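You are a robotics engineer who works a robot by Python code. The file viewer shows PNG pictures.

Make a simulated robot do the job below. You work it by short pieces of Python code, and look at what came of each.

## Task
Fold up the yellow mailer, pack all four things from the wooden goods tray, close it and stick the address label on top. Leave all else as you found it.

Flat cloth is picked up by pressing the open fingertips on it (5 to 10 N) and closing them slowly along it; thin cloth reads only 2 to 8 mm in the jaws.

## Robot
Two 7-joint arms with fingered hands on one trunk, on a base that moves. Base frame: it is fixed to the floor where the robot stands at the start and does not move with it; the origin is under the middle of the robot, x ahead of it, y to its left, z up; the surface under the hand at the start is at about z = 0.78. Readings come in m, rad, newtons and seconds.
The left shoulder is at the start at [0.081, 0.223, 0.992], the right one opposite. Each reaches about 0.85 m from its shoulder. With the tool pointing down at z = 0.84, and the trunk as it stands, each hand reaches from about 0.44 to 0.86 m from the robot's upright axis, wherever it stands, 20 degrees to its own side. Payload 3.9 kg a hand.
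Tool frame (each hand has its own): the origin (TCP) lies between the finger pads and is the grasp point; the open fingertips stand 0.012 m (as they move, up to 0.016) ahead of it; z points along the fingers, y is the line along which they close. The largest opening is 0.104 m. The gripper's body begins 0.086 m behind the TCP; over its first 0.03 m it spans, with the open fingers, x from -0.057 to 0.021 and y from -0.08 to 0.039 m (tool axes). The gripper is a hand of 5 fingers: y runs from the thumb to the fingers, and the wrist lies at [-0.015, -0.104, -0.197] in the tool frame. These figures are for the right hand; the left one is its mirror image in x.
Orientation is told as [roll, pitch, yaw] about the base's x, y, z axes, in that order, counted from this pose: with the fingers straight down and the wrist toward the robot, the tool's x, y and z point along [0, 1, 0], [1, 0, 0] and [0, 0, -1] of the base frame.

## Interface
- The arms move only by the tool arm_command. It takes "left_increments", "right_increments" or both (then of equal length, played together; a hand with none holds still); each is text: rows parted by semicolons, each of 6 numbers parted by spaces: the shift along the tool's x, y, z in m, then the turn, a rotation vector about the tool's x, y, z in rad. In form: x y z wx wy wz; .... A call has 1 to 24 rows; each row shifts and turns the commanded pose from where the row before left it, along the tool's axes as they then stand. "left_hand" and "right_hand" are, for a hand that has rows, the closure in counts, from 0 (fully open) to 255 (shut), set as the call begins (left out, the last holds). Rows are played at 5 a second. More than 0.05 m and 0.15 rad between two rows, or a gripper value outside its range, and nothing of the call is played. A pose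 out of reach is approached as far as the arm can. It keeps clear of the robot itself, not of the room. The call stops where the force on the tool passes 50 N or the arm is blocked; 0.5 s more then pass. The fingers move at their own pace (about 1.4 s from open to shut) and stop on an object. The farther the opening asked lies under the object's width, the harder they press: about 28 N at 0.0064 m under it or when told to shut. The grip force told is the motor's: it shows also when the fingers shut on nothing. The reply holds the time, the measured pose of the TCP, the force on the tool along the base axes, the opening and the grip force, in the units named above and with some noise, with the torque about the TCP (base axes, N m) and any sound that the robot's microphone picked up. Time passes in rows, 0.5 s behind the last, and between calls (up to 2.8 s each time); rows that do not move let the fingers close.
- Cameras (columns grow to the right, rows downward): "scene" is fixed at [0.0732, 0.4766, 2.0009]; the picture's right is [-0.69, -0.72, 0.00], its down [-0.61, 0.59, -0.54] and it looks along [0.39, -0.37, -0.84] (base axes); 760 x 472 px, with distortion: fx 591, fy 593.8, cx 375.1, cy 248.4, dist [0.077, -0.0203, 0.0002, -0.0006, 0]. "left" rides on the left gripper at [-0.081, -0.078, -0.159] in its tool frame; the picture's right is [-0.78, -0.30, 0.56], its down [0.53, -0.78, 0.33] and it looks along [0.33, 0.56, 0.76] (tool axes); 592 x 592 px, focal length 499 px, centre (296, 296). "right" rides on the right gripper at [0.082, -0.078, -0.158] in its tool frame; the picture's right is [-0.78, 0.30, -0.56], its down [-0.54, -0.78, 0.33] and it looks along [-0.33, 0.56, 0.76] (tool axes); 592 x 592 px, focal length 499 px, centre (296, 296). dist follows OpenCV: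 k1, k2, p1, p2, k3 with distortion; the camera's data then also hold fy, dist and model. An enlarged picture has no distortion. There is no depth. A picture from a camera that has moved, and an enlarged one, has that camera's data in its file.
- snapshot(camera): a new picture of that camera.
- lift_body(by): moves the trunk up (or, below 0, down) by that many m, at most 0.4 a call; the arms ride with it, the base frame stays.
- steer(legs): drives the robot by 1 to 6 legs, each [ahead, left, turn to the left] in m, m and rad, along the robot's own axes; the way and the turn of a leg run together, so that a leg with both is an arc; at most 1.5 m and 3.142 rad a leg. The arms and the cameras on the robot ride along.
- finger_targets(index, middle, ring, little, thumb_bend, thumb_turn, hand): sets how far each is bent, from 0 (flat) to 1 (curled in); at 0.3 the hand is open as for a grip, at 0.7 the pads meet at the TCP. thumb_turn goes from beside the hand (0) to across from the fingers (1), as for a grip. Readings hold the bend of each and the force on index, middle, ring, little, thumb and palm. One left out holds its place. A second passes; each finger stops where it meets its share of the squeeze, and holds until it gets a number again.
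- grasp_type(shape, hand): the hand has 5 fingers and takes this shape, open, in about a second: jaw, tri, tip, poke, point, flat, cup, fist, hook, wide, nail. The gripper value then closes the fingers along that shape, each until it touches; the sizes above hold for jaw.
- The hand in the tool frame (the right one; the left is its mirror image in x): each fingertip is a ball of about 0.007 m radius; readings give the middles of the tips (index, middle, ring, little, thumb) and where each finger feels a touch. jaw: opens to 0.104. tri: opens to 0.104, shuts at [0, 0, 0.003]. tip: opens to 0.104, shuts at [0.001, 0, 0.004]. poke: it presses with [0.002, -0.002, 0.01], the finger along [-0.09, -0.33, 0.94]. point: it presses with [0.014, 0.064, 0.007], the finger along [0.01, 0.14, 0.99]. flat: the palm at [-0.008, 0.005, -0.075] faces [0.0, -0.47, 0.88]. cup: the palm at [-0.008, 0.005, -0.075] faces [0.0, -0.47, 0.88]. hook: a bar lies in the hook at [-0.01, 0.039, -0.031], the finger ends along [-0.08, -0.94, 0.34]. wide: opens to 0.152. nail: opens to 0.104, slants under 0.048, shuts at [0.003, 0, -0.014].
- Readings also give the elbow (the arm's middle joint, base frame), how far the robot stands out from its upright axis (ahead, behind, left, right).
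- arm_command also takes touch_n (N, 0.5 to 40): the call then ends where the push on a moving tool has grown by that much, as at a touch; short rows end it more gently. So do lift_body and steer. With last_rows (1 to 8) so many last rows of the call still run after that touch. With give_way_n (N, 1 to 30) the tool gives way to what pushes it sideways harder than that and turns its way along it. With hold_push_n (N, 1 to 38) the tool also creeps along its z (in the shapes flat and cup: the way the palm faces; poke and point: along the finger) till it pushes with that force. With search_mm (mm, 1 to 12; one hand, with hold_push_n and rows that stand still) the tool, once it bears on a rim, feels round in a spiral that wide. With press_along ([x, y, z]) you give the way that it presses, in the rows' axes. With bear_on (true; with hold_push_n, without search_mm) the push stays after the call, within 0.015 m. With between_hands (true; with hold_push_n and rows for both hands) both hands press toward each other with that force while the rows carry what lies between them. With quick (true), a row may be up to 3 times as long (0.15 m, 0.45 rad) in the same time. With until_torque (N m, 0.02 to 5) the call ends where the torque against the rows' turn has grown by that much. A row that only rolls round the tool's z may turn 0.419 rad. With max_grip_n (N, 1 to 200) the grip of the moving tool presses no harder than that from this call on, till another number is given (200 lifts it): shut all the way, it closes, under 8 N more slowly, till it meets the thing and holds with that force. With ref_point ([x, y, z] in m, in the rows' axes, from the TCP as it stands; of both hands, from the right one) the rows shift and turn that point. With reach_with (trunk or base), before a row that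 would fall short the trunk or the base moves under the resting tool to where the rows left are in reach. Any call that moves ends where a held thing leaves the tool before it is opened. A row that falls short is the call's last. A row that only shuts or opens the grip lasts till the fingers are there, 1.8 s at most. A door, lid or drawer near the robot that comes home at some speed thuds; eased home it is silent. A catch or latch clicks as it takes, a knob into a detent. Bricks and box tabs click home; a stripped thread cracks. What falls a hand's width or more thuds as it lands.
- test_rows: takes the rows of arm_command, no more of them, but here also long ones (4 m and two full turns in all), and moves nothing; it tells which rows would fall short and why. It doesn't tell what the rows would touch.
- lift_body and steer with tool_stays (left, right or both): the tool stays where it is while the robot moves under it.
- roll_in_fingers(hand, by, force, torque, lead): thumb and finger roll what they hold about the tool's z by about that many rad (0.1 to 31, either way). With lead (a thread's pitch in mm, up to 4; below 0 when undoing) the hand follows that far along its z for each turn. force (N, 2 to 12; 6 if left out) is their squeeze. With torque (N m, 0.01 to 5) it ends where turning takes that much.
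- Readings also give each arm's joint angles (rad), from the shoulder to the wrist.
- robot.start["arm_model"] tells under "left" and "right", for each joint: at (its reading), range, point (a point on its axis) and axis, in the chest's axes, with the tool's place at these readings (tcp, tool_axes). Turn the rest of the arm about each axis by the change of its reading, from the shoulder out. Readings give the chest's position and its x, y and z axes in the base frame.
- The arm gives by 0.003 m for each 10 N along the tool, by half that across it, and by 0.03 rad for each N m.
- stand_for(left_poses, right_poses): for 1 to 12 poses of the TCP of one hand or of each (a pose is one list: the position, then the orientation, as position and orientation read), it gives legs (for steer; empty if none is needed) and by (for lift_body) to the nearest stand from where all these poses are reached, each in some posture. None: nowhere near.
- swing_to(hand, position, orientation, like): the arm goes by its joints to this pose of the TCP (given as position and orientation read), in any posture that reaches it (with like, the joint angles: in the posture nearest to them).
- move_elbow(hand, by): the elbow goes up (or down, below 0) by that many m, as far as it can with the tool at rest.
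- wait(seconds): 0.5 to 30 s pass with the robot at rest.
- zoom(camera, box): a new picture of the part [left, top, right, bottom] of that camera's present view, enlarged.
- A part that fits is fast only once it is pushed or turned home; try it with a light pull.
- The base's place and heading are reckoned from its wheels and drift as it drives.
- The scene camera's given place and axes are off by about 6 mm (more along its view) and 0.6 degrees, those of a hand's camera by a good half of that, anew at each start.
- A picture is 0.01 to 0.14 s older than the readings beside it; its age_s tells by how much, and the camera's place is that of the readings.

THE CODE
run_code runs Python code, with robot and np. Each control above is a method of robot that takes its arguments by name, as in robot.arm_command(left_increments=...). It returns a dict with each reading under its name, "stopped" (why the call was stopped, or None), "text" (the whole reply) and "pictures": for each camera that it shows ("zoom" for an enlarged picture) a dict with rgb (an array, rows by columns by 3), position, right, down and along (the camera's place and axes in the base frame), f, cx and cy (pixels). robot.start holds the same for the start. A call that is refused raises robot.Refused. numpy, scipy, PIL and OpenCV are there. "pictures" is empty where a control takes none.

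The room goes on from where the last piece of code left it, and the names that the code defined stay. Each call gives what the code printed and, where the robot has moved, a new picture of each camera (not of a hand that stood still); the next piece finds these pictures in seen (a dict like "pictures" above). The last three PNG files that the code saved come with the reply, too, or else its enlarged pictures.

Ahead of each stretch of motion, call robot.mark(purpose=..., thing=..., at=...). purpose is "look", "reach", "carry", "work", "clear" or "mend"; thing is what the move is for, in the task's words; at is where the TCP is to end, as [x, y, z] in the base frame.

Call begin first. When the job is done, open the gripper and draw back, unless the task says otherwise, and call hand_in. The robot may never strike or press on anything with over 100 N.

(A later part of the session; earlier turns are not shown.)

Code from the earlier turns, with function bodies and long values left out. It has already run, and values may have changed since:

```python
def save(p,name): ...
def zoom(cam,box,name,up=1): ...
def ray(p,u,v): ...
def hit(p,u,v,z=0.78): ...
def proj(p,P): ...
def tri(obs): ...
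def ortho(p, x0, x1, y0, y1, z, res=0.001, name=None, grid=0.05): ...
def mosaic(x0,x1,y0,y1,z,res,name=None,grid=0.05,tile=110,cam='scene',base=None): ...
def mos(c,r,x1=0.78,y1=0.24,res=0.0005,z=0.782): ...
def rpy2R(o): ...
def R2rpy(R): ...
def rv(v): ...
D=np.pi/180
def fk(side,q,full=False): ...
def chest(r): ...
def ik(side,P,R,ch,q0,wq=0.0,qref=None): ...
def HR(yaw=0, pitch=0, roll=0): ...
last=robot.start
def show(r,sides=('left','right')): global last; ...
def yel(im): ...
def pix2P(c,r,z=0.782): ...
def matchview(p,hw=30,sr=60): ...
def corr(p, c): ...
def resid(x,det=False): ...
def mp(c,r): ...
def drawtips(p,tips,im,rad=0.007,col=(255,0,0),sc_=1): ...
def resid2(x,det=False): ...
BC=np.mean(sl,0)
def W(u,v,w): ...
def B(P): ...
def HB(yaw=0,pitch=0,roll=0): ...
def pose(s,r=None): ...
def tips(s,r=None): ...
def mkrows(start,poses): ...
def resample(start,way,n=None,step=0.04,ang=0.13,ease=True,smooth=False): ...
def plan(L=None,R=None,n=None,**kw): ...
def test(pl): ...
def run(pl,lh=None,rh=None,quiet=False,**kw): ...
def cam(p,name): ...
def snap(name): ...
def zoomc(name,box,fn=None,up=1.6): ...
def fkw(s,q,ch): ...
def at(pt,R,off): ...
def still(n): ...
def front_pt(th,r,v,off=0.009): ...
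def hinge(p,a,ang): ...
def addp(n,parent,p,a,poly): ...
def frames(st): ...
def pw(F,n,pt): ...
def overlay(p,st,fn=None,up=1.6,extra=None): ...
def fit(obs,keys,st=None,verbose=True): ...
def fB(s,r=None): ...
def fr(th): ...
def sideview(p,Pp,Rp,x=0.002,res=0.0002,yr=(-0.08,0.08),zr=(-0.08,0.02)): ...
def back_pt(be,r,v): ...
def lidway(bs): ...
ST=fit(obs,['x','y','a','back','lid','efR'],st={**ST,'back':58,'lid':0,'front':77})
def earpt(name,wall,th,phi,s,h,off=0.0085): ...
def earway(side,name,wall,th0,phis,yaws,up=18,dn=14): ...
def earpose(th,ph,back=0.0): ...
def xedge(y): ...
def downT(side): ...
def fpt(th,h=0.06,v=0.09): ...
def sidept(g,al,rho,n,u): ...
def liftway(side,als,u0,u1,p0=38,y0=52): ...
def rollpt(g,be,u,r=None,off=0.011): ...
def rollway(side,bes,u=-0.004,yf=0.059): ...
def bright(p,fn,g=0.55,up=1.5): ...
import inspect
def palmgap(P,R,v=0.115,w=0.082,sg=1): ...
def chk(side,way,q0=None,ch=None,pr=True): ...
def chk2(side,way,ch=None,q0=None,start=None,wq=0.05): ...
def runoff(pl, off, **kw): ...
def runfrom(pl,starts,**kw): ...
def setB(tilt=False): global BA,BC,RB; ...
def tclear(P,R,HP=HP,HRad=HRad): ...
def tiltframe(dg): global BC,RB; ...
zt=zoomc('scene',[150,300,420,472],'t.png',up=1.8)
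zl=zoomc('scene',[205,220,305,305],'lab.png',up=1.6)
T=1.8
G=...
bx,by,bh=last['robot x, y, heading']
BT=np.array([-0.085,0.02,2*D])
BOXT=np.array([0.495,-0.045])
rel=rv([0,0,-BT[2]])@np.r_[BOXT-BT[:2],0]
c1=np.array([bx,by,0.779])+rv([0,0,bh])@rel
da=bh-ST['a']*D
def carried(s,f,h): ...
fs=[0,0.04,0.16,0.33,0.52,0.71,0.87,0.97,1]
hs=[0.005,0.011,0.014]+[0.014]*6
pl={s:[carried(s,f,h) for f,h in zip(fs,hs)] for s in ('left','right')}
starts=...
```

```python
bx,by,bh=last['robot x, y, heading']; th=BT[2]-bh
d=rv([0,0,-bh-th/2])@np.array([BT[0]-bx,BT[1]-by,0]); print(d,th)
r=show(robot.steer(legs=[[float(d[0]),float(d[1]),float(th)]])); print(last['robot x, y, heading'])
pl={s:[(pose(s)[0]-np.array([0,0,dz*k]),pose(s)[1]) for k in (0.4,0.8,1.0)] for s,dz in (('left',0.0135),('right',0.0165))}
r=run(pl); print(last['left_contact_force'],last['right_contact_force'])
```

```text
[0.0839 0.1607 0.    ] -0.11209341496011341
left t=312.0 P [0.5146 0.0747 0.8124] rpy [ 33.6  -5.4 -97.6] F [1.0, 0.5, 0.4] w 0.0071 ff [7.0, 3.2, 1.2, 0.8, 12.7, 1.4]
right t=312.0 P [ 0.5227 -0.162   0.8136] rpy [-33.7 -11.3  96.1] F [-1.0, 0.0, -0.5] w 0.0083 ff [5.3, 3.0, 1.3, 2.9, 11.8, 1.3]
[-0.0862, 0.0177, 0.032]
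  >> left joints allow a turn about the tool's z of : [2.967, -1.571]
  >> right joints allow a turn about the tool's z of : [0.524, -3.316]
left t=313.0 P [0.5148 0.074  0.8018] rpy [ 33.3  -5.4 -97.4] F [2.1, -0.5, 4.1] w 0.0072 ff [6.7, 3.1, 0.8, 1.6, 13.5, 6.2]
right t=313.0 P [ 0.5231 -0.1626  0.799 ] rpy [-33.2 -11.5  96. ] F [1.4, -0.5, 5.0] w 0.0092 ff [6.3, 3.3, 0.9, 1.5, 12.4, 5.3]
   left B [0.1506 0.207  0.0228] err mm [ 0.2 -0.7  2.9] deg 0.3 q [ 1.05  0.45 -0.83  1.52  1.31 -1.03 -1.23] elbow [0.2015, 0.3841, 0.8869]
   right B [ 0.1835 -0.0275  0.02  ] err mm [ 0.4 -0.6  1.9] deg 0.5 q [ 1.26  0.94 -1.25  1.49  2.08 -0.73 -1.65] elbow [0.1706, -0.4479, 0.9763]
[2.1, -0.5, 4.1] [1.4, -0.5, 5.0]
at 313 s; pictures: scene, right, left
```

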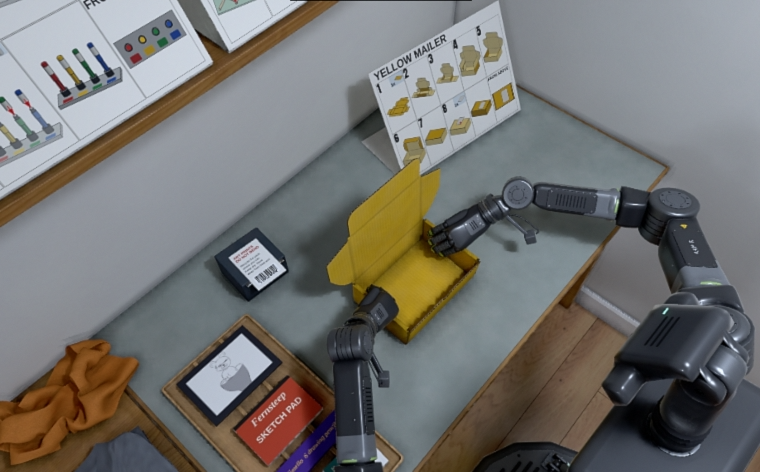

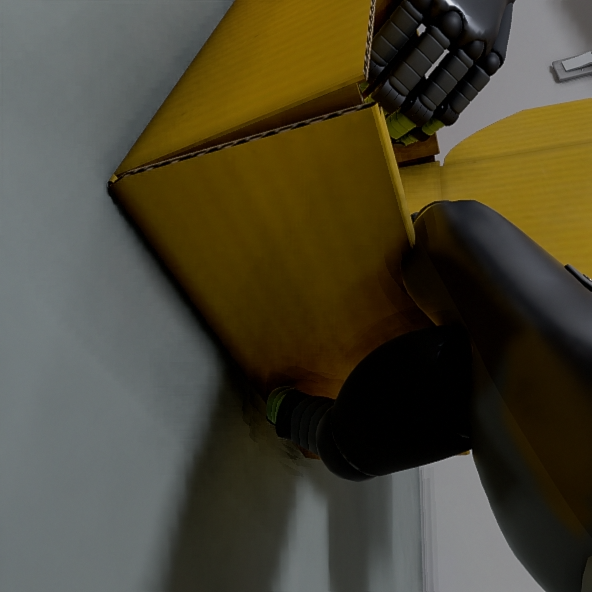

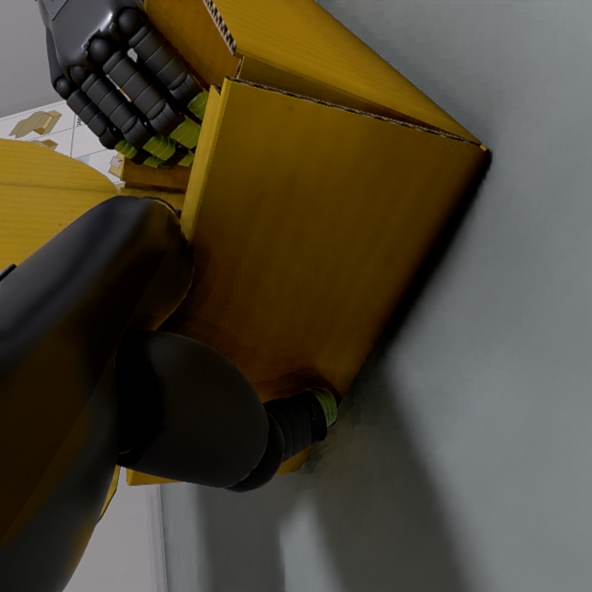

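```python
ST.update(x=0.4965,y=-0.0455,a=2.0,tu=0,tv=0,z=0.779,sideR=90,stripR=80,innerR=100,efR=90,ebR=90,front=86,back=85.5); setB()
print(B(pose('left')[0]),B(pose('right')[0]))
PL,RL=pose('left'); PR,RR=pose('right')
hov=(np.array([0.385,0.362,0.885]),HR(3))
wl=[(PL+np.array([-0.006,0,0.03]),HB(-97,5,30)),(W(-0.01,0.125,0.115),HB(-88,4,18)),(np.array([0.42,0.26,0.905]),HR(-40,0,4)),hov]
wr=[(PR+np.array([-0.006,0,0.03]),HB(93,9,-30)),(W(-0.01,-0.125,0.115),HB(88,8,-18)),(W(-0.05,-0.22,0.15),HB(75,10))]
n=19
pl={'left':[(PL,RL)]*2+resample((PL,RL),wl,n=n,smooth=True),'right':[(PR,RR)]*2+resample((PR,RR),wr,n=12,smooth=True)}
pl['right']+=[pl['right'][-1]]*(len(pl['left'])-len(pl['right']))
test(pl)
robot.mark(purpose='reach',thing='pencil box on the goods tray',at=[float(x) for x in hov[0]])
r=runfrom(pl,{'left':(PL-np.array([0,0,0.0025]),RL),'right':(PR-np.array([0,0,0.002]),RR)},lh=85,rh=110,max_grip_n=20)
pl_=snap('left'); bright(pl_,'l.png',0.9,1.8); pr_=snap('right'); bright(pr_,'r.png',0.8,1.8)
```

```text
[0.0225 0.1188 0.0228] [ 0.0225 -0.118   0.02  ]
every row is in reach
left fingertips at the last pose, as now bent (base frame): [[0.396, 0.356, 0.878], [0.394, 0.373, 0.878], [0.393, 0.391, 0.88], [0.391, 0.407, 0.893], [0.376, 0.361, 0.879]]
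right fingertips at the last pose, as now bent (base frame): [[0.449, -0.257, 0.926], [0.465, -0.259, 0.926], [0.482, -0.262, 0.93], [0.497, -0.264, 0.942], [0.452, -0.277, 0.923]]
  >> left joints allow a turn about the tool's z of : [3.491, -2.269]
  >> right joints allow a turn about the tool's z of : [3.84, -1.92]
left t=318.3 P [0.3853 0.3634 0.8838] rpy [ 0.2 -0.5  2.9] F [-0.7, -0.5, 0.0] w 0.0688 ff [0.1, 0.1, 0.0, 0.1, 0.1, 0.1]
right t=318.3 P [ 0.4542 -0.266   0.929 ] rpy [ -0.7 -10.1  77.3] F [-0.9, 0.4, -1.1] w 0.0594 ff [0.1, 0.0, 0.1, 0.0, 0.0, 0.1]
   left B [-0.0969  0.4125  0.1048] err mm [ 0.3  1.4 -1.2] deg 0.5 q [ 0.87  1.17 -0.5   2.13  1.   -1.46  0.72]
   right B [-0.05   -0.2189  0.15  ] err mm [-0.   1.1  0. ] deg 0.7 q [ 1.63  1.12 -1.31  1.43  2.2  -1.3  -1.06]
at 318 s; pictures: scene, right, left, l.png, r.png
```

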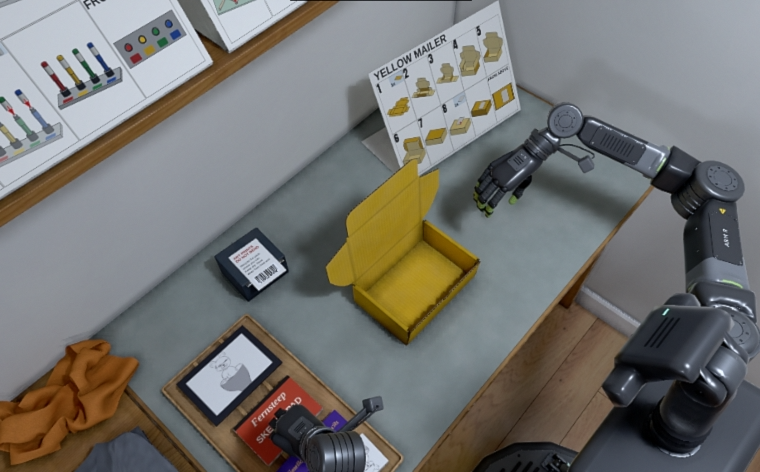

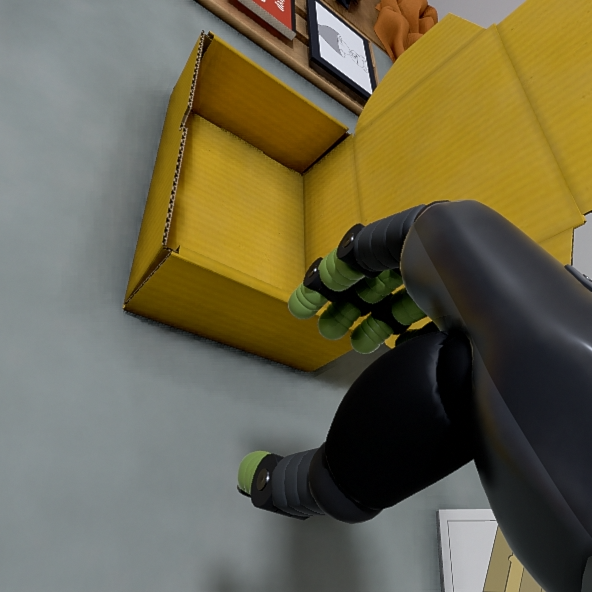

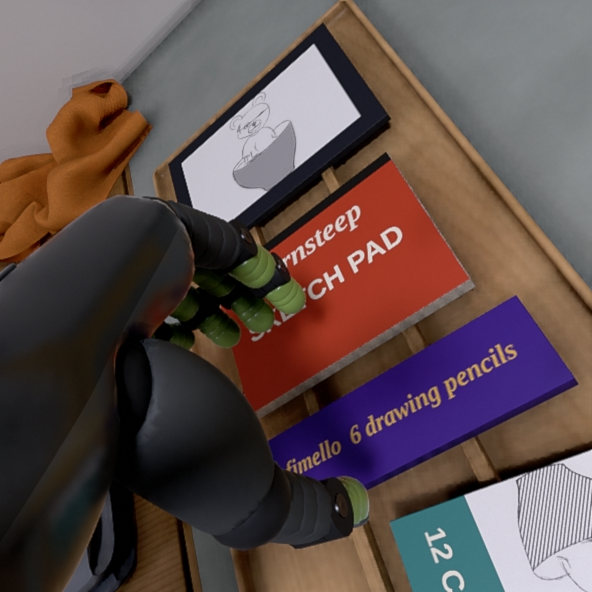

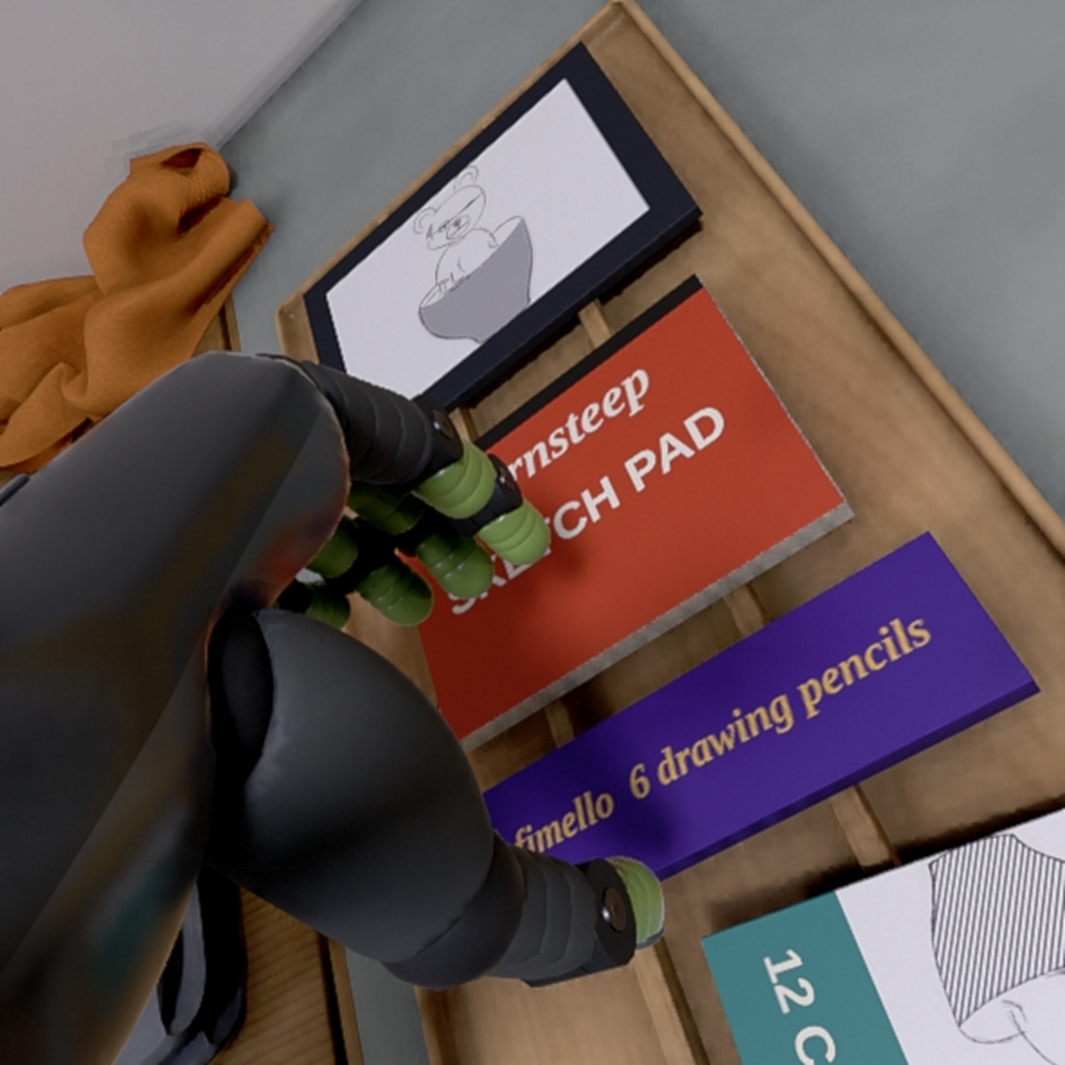

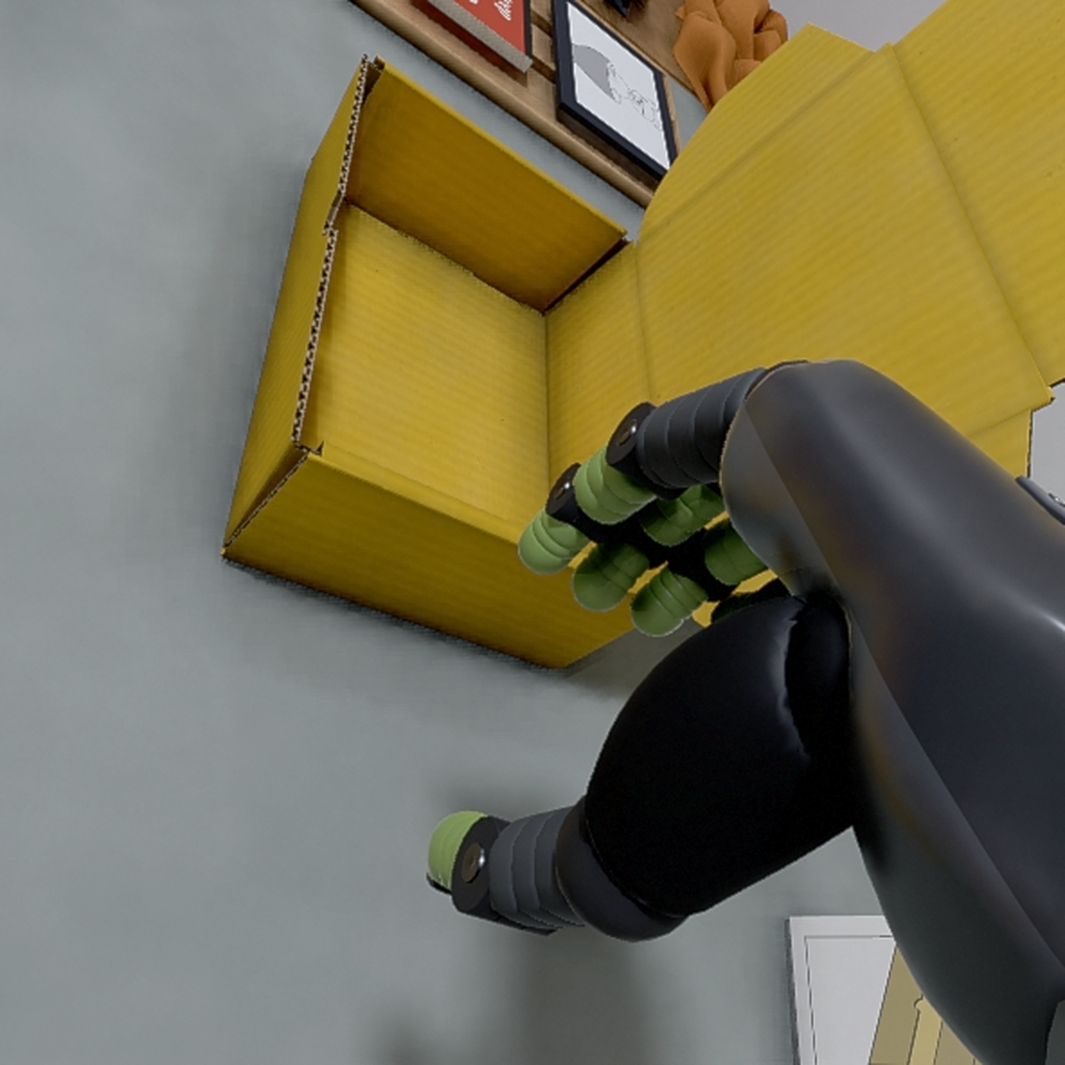

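```python
za=zoomc('left',[350,250,592,520]); bright(za,'a.png',0.7,1.8)
zb=zoomc('left',[280,0,460,190]); bright(zb,'b.png',0.55,1.8)
zr=zoomc('right',[225,0,385,125]); bright(zr,'c.png',0.6,1.8)
```

```text
at 318 s; pictures: a.png, b.png, c.png
```

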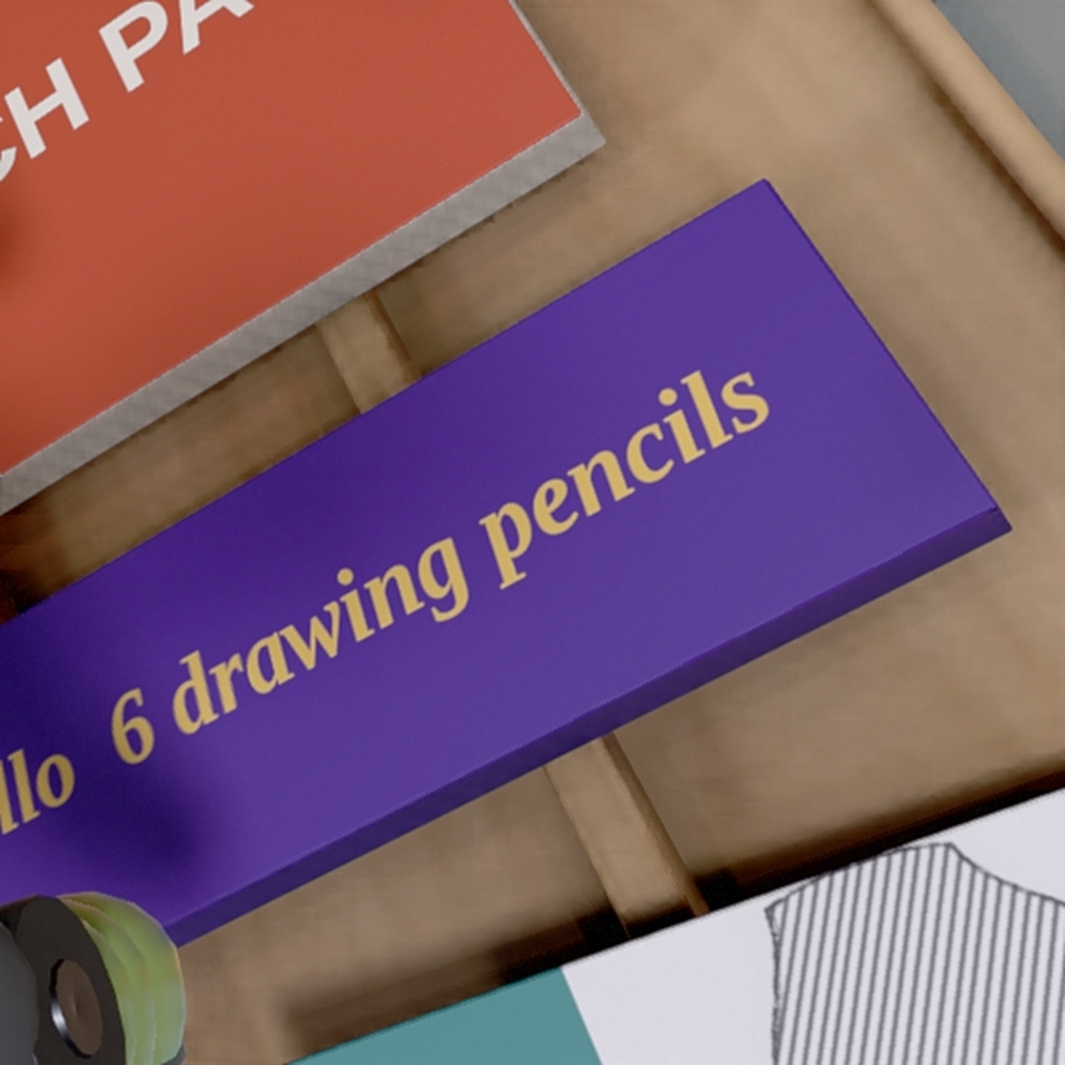

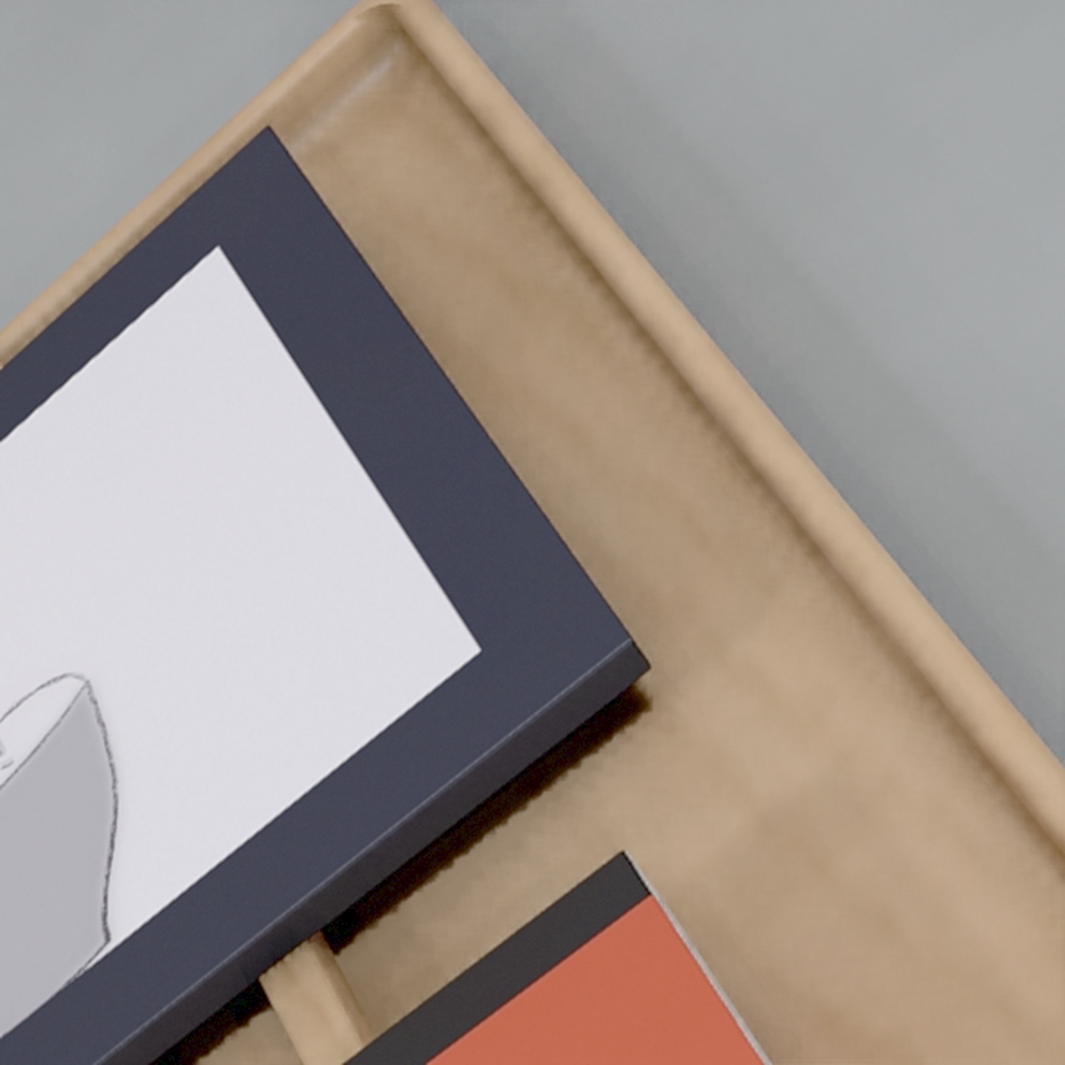

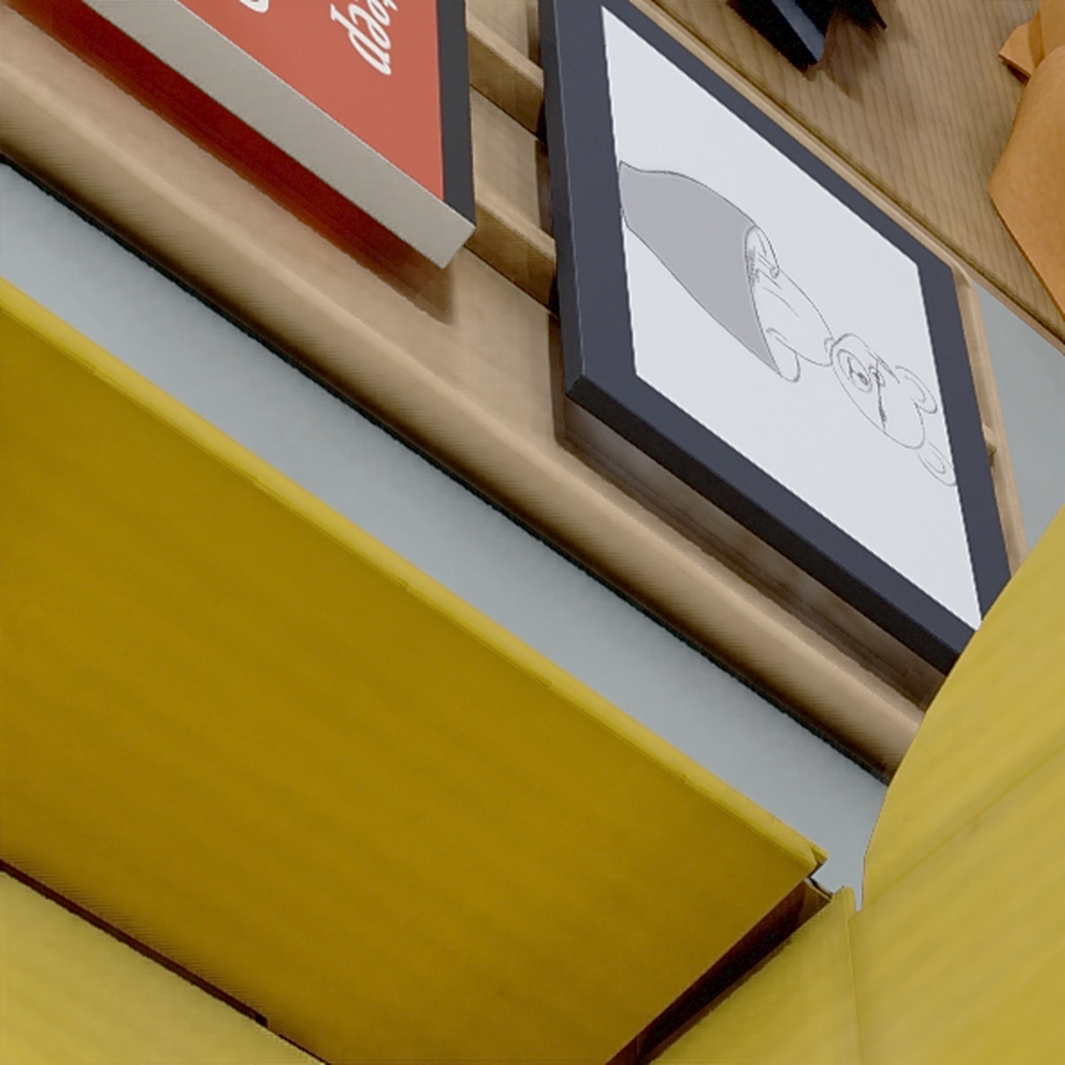

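```python
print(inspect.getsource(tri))
U=1.8
def T3(*o): return tri([(p,a/U,b/U) for p,a,b in o])
try:
    for nm,o in {'frame near-right top':[(zb,630,638),(zr,583,374)],'frame near-right bottom':[(zb,651,666),(zr,566,397)],'print near-right':[(zb,481,651),(zr,636,374)],'print far-right':[(zb,219,246),(zr,979,628)],
      'pad far-right top':[(zb,624,852),(zr,474,224)],'print far-left':[(pl_,326,294),(zr,918,264)]}.items(): print(nm,T3(*o))
except Exception as e: print(e)
for nm,o in {'frame nr':[(zb,630,638),(zt,665,307)],'frame fr':[(zb,269,125),(zt,467,125)],'pad fr':[(zb,624,852),(zt,692,374)],'pad nr':[(za,581,113),(zt,867,538)],'pencil fr':[(za,765,179),(zt,927,546)],'pencil nr':[(za,995,508),(zt,1006,618)],'cards fl':[(pl_,702,938),(zt,868,842)]}.items():
    try: print(nm,T3(*o))
    except Exception as e: print(e)
obs=[(pr_,'sideR',(-0.0803,-0.195,0.0),(309/U,452/U)),(pr_,'sideR',(-0.0803,-0.1215,0.0),(223/U,556/U)),(pr_,'front',(-0.152,-0.118,0.0),(291/U,438/U)),(pr_,'sideR',(0.0803,-0.1215,0.0),(559/U,668/U)),(pr_,'front',(-0.152,0.118,0.0),(364/U,55/U)),
     (zr,'back',(0.153,0.118),(849/U,888/U)),(pr_,'floor',(0.078,0.1125),(545/U,315/U)),(pr_,'lid',(0.3077,0.111),(890/U,45/U)),(pr_,'lid',(0.3077,-0.111),(1053/U,398/U))]
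st=fit(obs,['x','y','a','front','back','lid']); ST.update(st); setB()
```

```text
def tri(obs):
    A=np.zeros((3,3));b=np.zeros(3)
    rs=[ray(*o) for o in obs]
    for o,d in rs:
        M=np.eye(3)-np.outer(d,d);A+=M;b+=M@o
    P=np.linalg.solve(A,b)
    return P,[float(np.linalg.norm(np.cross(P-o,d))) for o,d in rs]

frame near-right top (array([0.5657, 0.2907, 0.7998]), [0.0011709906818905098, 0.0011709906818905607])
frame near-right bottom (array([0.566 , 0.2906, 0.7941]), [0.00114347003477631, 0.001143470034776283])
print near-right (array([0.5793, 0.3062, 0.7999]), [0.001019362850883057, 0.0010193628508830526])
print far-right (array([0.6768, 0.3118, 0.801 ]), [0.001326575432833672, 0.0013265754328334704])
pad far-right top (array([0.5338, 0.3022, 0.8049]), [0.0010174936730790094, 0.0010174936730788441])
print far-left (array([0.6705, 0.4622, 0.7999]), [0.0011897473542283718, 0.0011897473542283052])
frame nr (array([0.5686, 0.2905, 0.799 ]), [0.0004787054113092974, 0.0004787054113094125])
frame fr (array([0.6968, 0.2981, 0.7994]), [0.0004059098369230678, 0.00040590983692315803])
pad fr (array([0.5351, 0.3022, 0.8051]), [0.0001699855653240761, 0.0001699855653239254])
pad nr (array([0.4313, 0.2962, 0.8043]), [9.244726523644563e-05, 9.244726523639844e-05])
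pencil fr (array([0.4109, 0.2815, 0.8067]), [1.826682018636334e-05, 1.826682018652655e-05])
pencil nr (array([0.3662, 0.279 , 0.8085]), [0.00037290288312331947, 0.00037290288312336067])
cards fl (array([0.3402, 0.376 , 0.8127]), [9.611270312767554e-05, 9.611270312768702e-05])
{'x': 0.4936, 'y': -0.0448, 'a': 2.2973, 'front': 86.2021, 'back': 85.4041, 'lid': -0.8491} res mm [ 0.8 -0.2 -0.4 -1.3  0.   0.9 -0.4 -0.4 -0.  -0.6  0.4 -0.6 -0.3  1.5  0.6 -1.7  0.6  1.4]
at 318 s; pictures: none, as the robot has not moved
```

```python
def H(p,a,b,z): return hit(p,a/U,b/U,z)
far=np.array([H(za,765,179,0.8065),H(za,0,626,0.8065),H(pl_,483,793,0.8065)]); near=np.array([H(za,995,508,0.8065),H(za,165,921,0.8065)])
padn=np.array([H(za,581,113,0.805),H(za,0,475,0.805),H(pl_,461,738,0.805)]); crd=np.array([H(pl_,702,938,0.812),H(za,1065,788,0.812),H(pl_,745,1065,0.812)])
print('far',far.round(4),'near',near.round(4),'pad near',padn.round(4),'cards',crd.round(4),sep='\n')
print('pencil thickness',[ (z,H(za,1012,530,z).round(4)) for z in (0.793,0.794,0.795)])
def xat(L,y): c=np.polyfit(L[:,1],L[:,0],1); return np.polyval(c,y),-np.degrees(c[0])
print(xat(far,0.383),xat(near,0.383),xat(padn,0.383))
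```

```text
far
[[0.411  0.2815 0.8065]
 [0.4046 0.3956 0.8065]
 [0.4021 0.4342 0.8065]]
near
[[0.3663 0.279  0.8065]
 [0.3607 0.3855 0.8065]]
pad near
[[0.4311 0.2961 0.805 ]
 [0.4254 0.3894 0.805 ]
 [0.4232 0.4388 0.805 ]]
cards
[[0.3402 0.3763 0.812 ]
 [0.3384 0.287  0.812 ]
 [0.3119 0.3762 0.812 ]]
pencil thickness [(0.793, array([0.3666, 0.2788, 0.793 ])), (0.794, array([0.3664, 0.2788, 0.794 ])), (0.795, array([0.3662, 0.2788, 0.795 ]))]
(np.float64(0.40518026888355235), np.float64(3.317759991608999)) (np.float64(0.36081029262416564), np.float64(3.014768692162538)) (np.float64(0.4260934140333528), np.float64(3.2196820931587444))
at 318 s; pictures: none, as the robot has not moved
```

```python
g=(np.array([0.383,0.383,0.8058]),HR(3.2))
robot.mark(purpose='reach',thing='pencil box',at=[float(x) for x in g[0]])
pl=plan(L=[(g[0]+np.array([0,0,0.03]),g[1]),g],n=7)
r=run(pl,lh=125); print(tips('left').round(4),last['left_touch'])
if np.abs(last['left_contact_force']).max()<3:
    r=show(robot.arm_command(left_increments=still(1),left_hand=255,max_grip_n=12),sides=['left']); print(tips('left').round(4),last['left_touch'])
```

```text
>> left joints allow a turn about the tool's z of : [3.491, -2.269]
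left t=320.2 P [0.3821 0.3805 0.8079] rpy [-0.1 -0.4  3.5] F [-1.6, -0.6, 5.5] w 0.0517 ff [0.0, 5.6, 0.0, 0.1, 0.1, 0.0]
   left B [-0.0944  0.4294  0.0289] err mm [-0.9 -2.5  2.1] deg 0.5 q [ 0.64  1.23 -0.52  2.09  0.88 -1.22  0.74] elbow [0.0239, 0.5507, 0.9677]
[[0.416  0.3758 0.8045]
 [0.4119 0.393  0.8047]
 [0.4146 0.4107 0.8082]
 [0.4154 0.4246 0.8198]
 [0.3487 0.3775 0.8053]] [None, [0.0108, 0.0439, 0.0023], None, None, None]
at 320 s; pictures: scene, left
```

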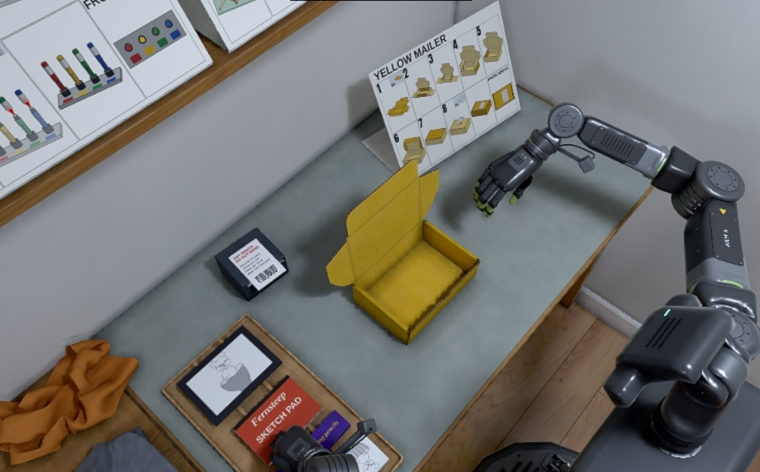

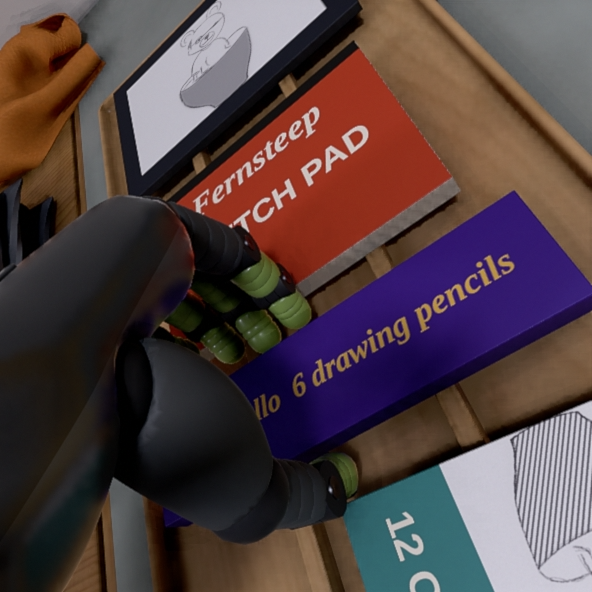

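```python
r=show(robot.arm_command(left_increments=still(1),left_hand=255,max_grip_n=12),sides=['left']); print(tips('left').round(4),last['left_touch'])
pl_=snap('left'); bright(pl_,'l.png',0.8,1.8)
```

```text
>> left joints allow a turn about the tool's z of : [3.491, -2.269]
left t=321.6 P [0.3822 0.3803 0.8061] rpy [-0.2  0.2  3.2] F [-1.4, -0.3, 1.0] w 0.0403 ff [6.3, 5.4, 2.1, 0.1, 11.7, 0.0]
[[0.4098 0.3763 0.8022]
 [0.4082 0.3927 0.8016]
 [0.4069 0.4094 0.806 ]
 [0.4034 0.4238 0.8172]
 [0.3541 0.3773 0.8032]] [[-0.0055, 0.0223, 0.0043], [0.011, 0.0211, 0.0041], [0.0282, 0.0196, -0.0008], None, [-0.0013, -0.0235, 0.0039]]
at 322 s; pictures: scene, left, l.png
```

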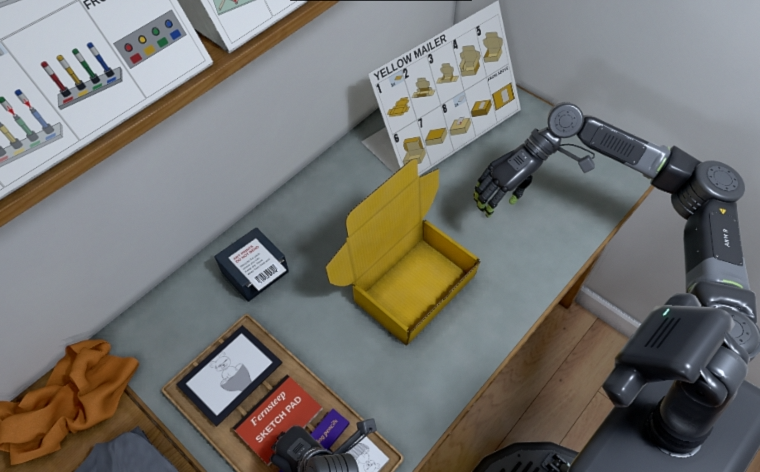

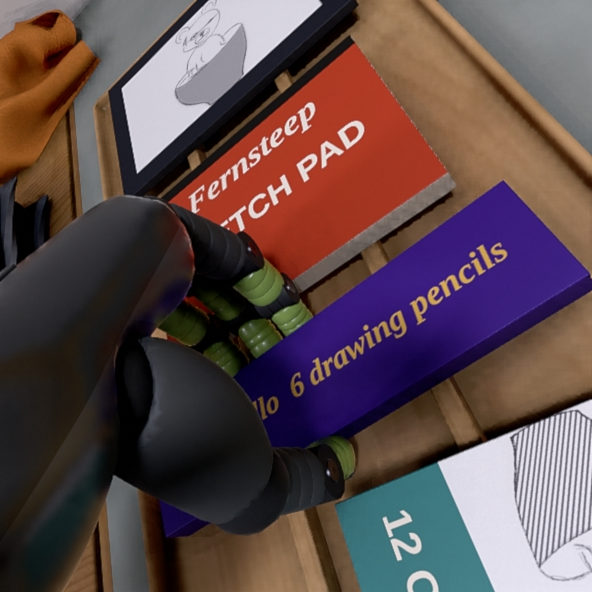

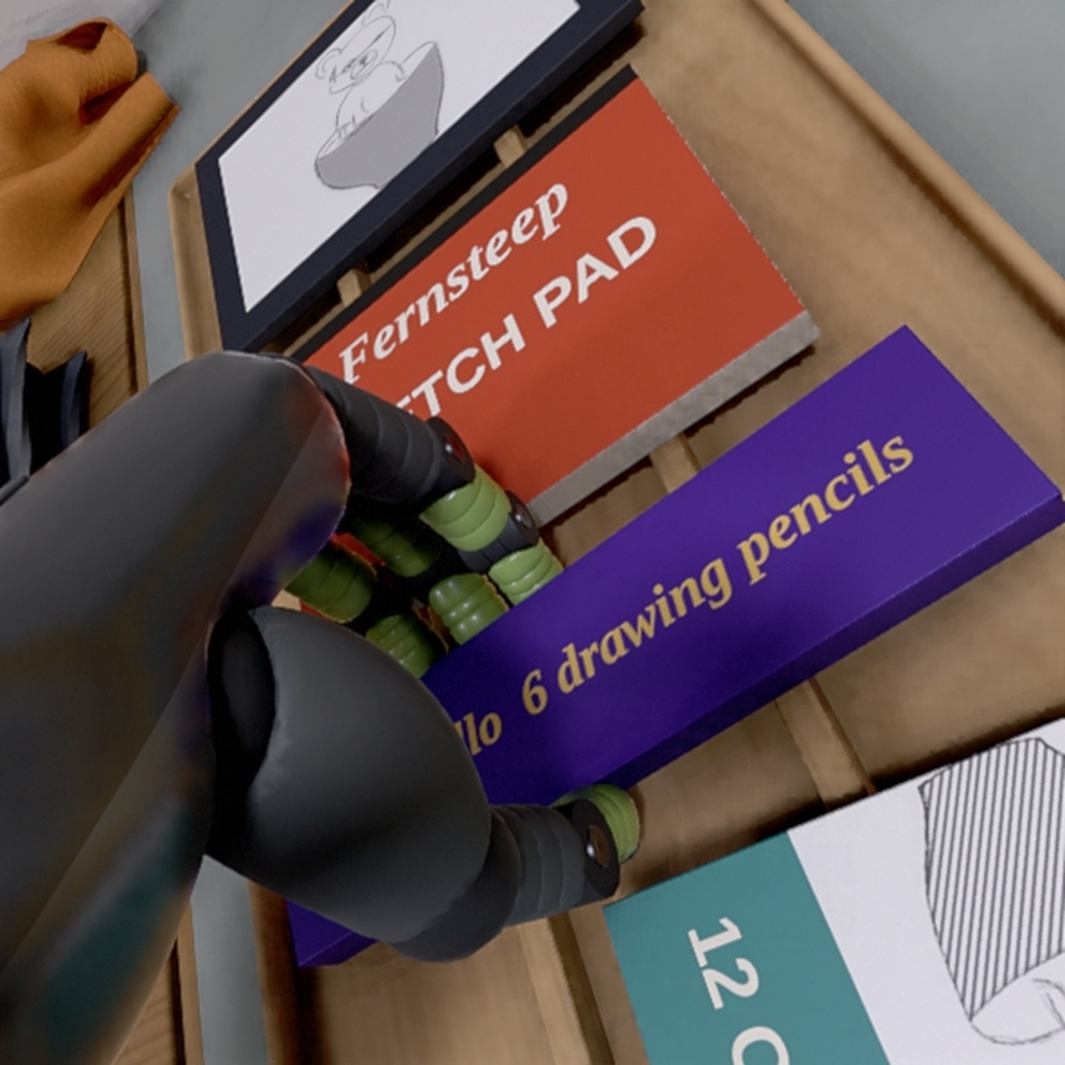

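```python
PL,RL=pose('left')
eL=H(pl_,298,966,0.794); eR=H(pl_,905,324,0.8065); print(eL,eR,(eL-PL)@RL,(eR-PL)@RL)
dst=(W(0.031,0.011,0.0155),HB(0,5))
way=[(PL+np.array([0,0,0.045]),RL),(np.array([0.41,0.30,0.89]),HR(3,1)),(W(0.005,0.10,0.112),HB(0,3)),(W(0.024,0.014,0.095),HB(0,5)),(dst[0]+np.array([0,0,0.014]),dst[1])]
pl=plan(L=way,smooth=True,step=0.038); test(pl); print([B(p[0]).round(3).tolist() for p in pl['left']])
```

```text
[0.3569 0.4723 0.794 ] [0.418  0.2821 0.8065] [ 0.0933 -0.0201  0.0119] [-0.1     0.0303 -0.0002]
every row is in reach
left fingertips at the last pose, as now bent (base frame): [[0.552, -0.036, 0.808], [0.551, -0.019, 0.808], [0.549, -0.002, 0.812], [0.544, 0.012, 0.823], [0.497, -0.033, 0.804]]
[[-0.094, 0.429, 0.046], [-0.094, 0.429, 0.073], [-0.088, 0.41, 0.094], [-0.077, 0.37, 0.108], [-0.066, 0.335, 0.111], [-0.056, 0.302, 0.111], [-0.045, 0.269, 0.112], [-0.034, 0.235, 0.112], [-0.023, 0.2, 0.112], [-0.013, 0.166, 0.112], [-0.003, 0.131, 0.112], [0.006, 0.097, 0.112], [0.014, 0.055, 0.108], [0.021, 0.02, 0.1], [0.027, 0.013, 0.083], [0.03, 0.011, 0.05], [0.031, 0.011, 0.029]]
at 322 s; pictures: scene
```

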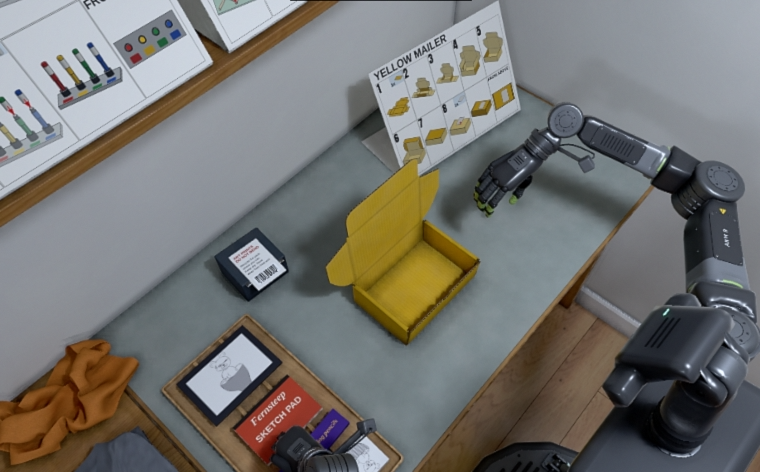

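```python
eL=H(pl_,298,966,0.8065); eN=H(pl_,1060,496,0.8065); a_,b_=(eL-PL)@RL,(eN-PL)@RL; print(a_,b_); dy=np.degrees(np.arctan2(a_[1]-b_[1],a_[0]-b_[0])); print(dy)
# item's long axis in tool frame is turned by dy (x towards y); tool x is +v, tool y is +u -> item yaw = hand yaw - dy
yw=dy; cx=(a_[0]+b_[0])/2
dst=(W(0.031,-cx,0.0155),HB(yw,5))
way=[(PL+np.array([0,0,0.045]),RL),(np.array([0.41,0.30,0.89]),HR(3,1)),(W(0.005,0.10,0.112),HB(yw,3)),(W(0.024,-cx+0.002,0.10),HB(yw,5)),(dst[0]+np.array([0,0,0.012]),dst[1])]
robot.mark(purpose='carry',thing='pencil box: into the yellow mailer',at=[float(x) for x in dst[0]])
pl=plan(L=way,smooth=True,step=0.036); r=run(pl)
print(last['left_touch'])
pr_=snap('right'); bright(pr_,'r.png',0.8,1.8)
```

```text
[ 0.0805 -0.0242 -0.0006] [-0.1021 -0.0149 -0.    ]
-2.9268209306737267
  >> left joints allow a turn about the tool's z of : [1.92, -1.047]
left t=325.6 P [ 0.524  -0.0327  0.8054] rpy [ 0.  -5.  -0.5] F [-0.4, -0.3, -0.2] w 0.0397 ff [5.8, 3.2, 2.2, 0.1, 11.2, 0.1]
   left B [0.0308 0.0109 0.0264] err mm [-0.2  0.1 -1.1] deg 0.1 q [ 1.28  0.03 -1.17  1.36  0.39 -1.47  1.08] elbow [0.2624, 0.2449, 0.931]
[[-0.0052, 0.0218, 0.0039], [0.0101, 0.0218, 0.0035], [0.0272, 0.0207, -0.0001], None, [0.0004, -0.023, 0.0026]]
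at 326 s; pictures: scene, left, r.png
```

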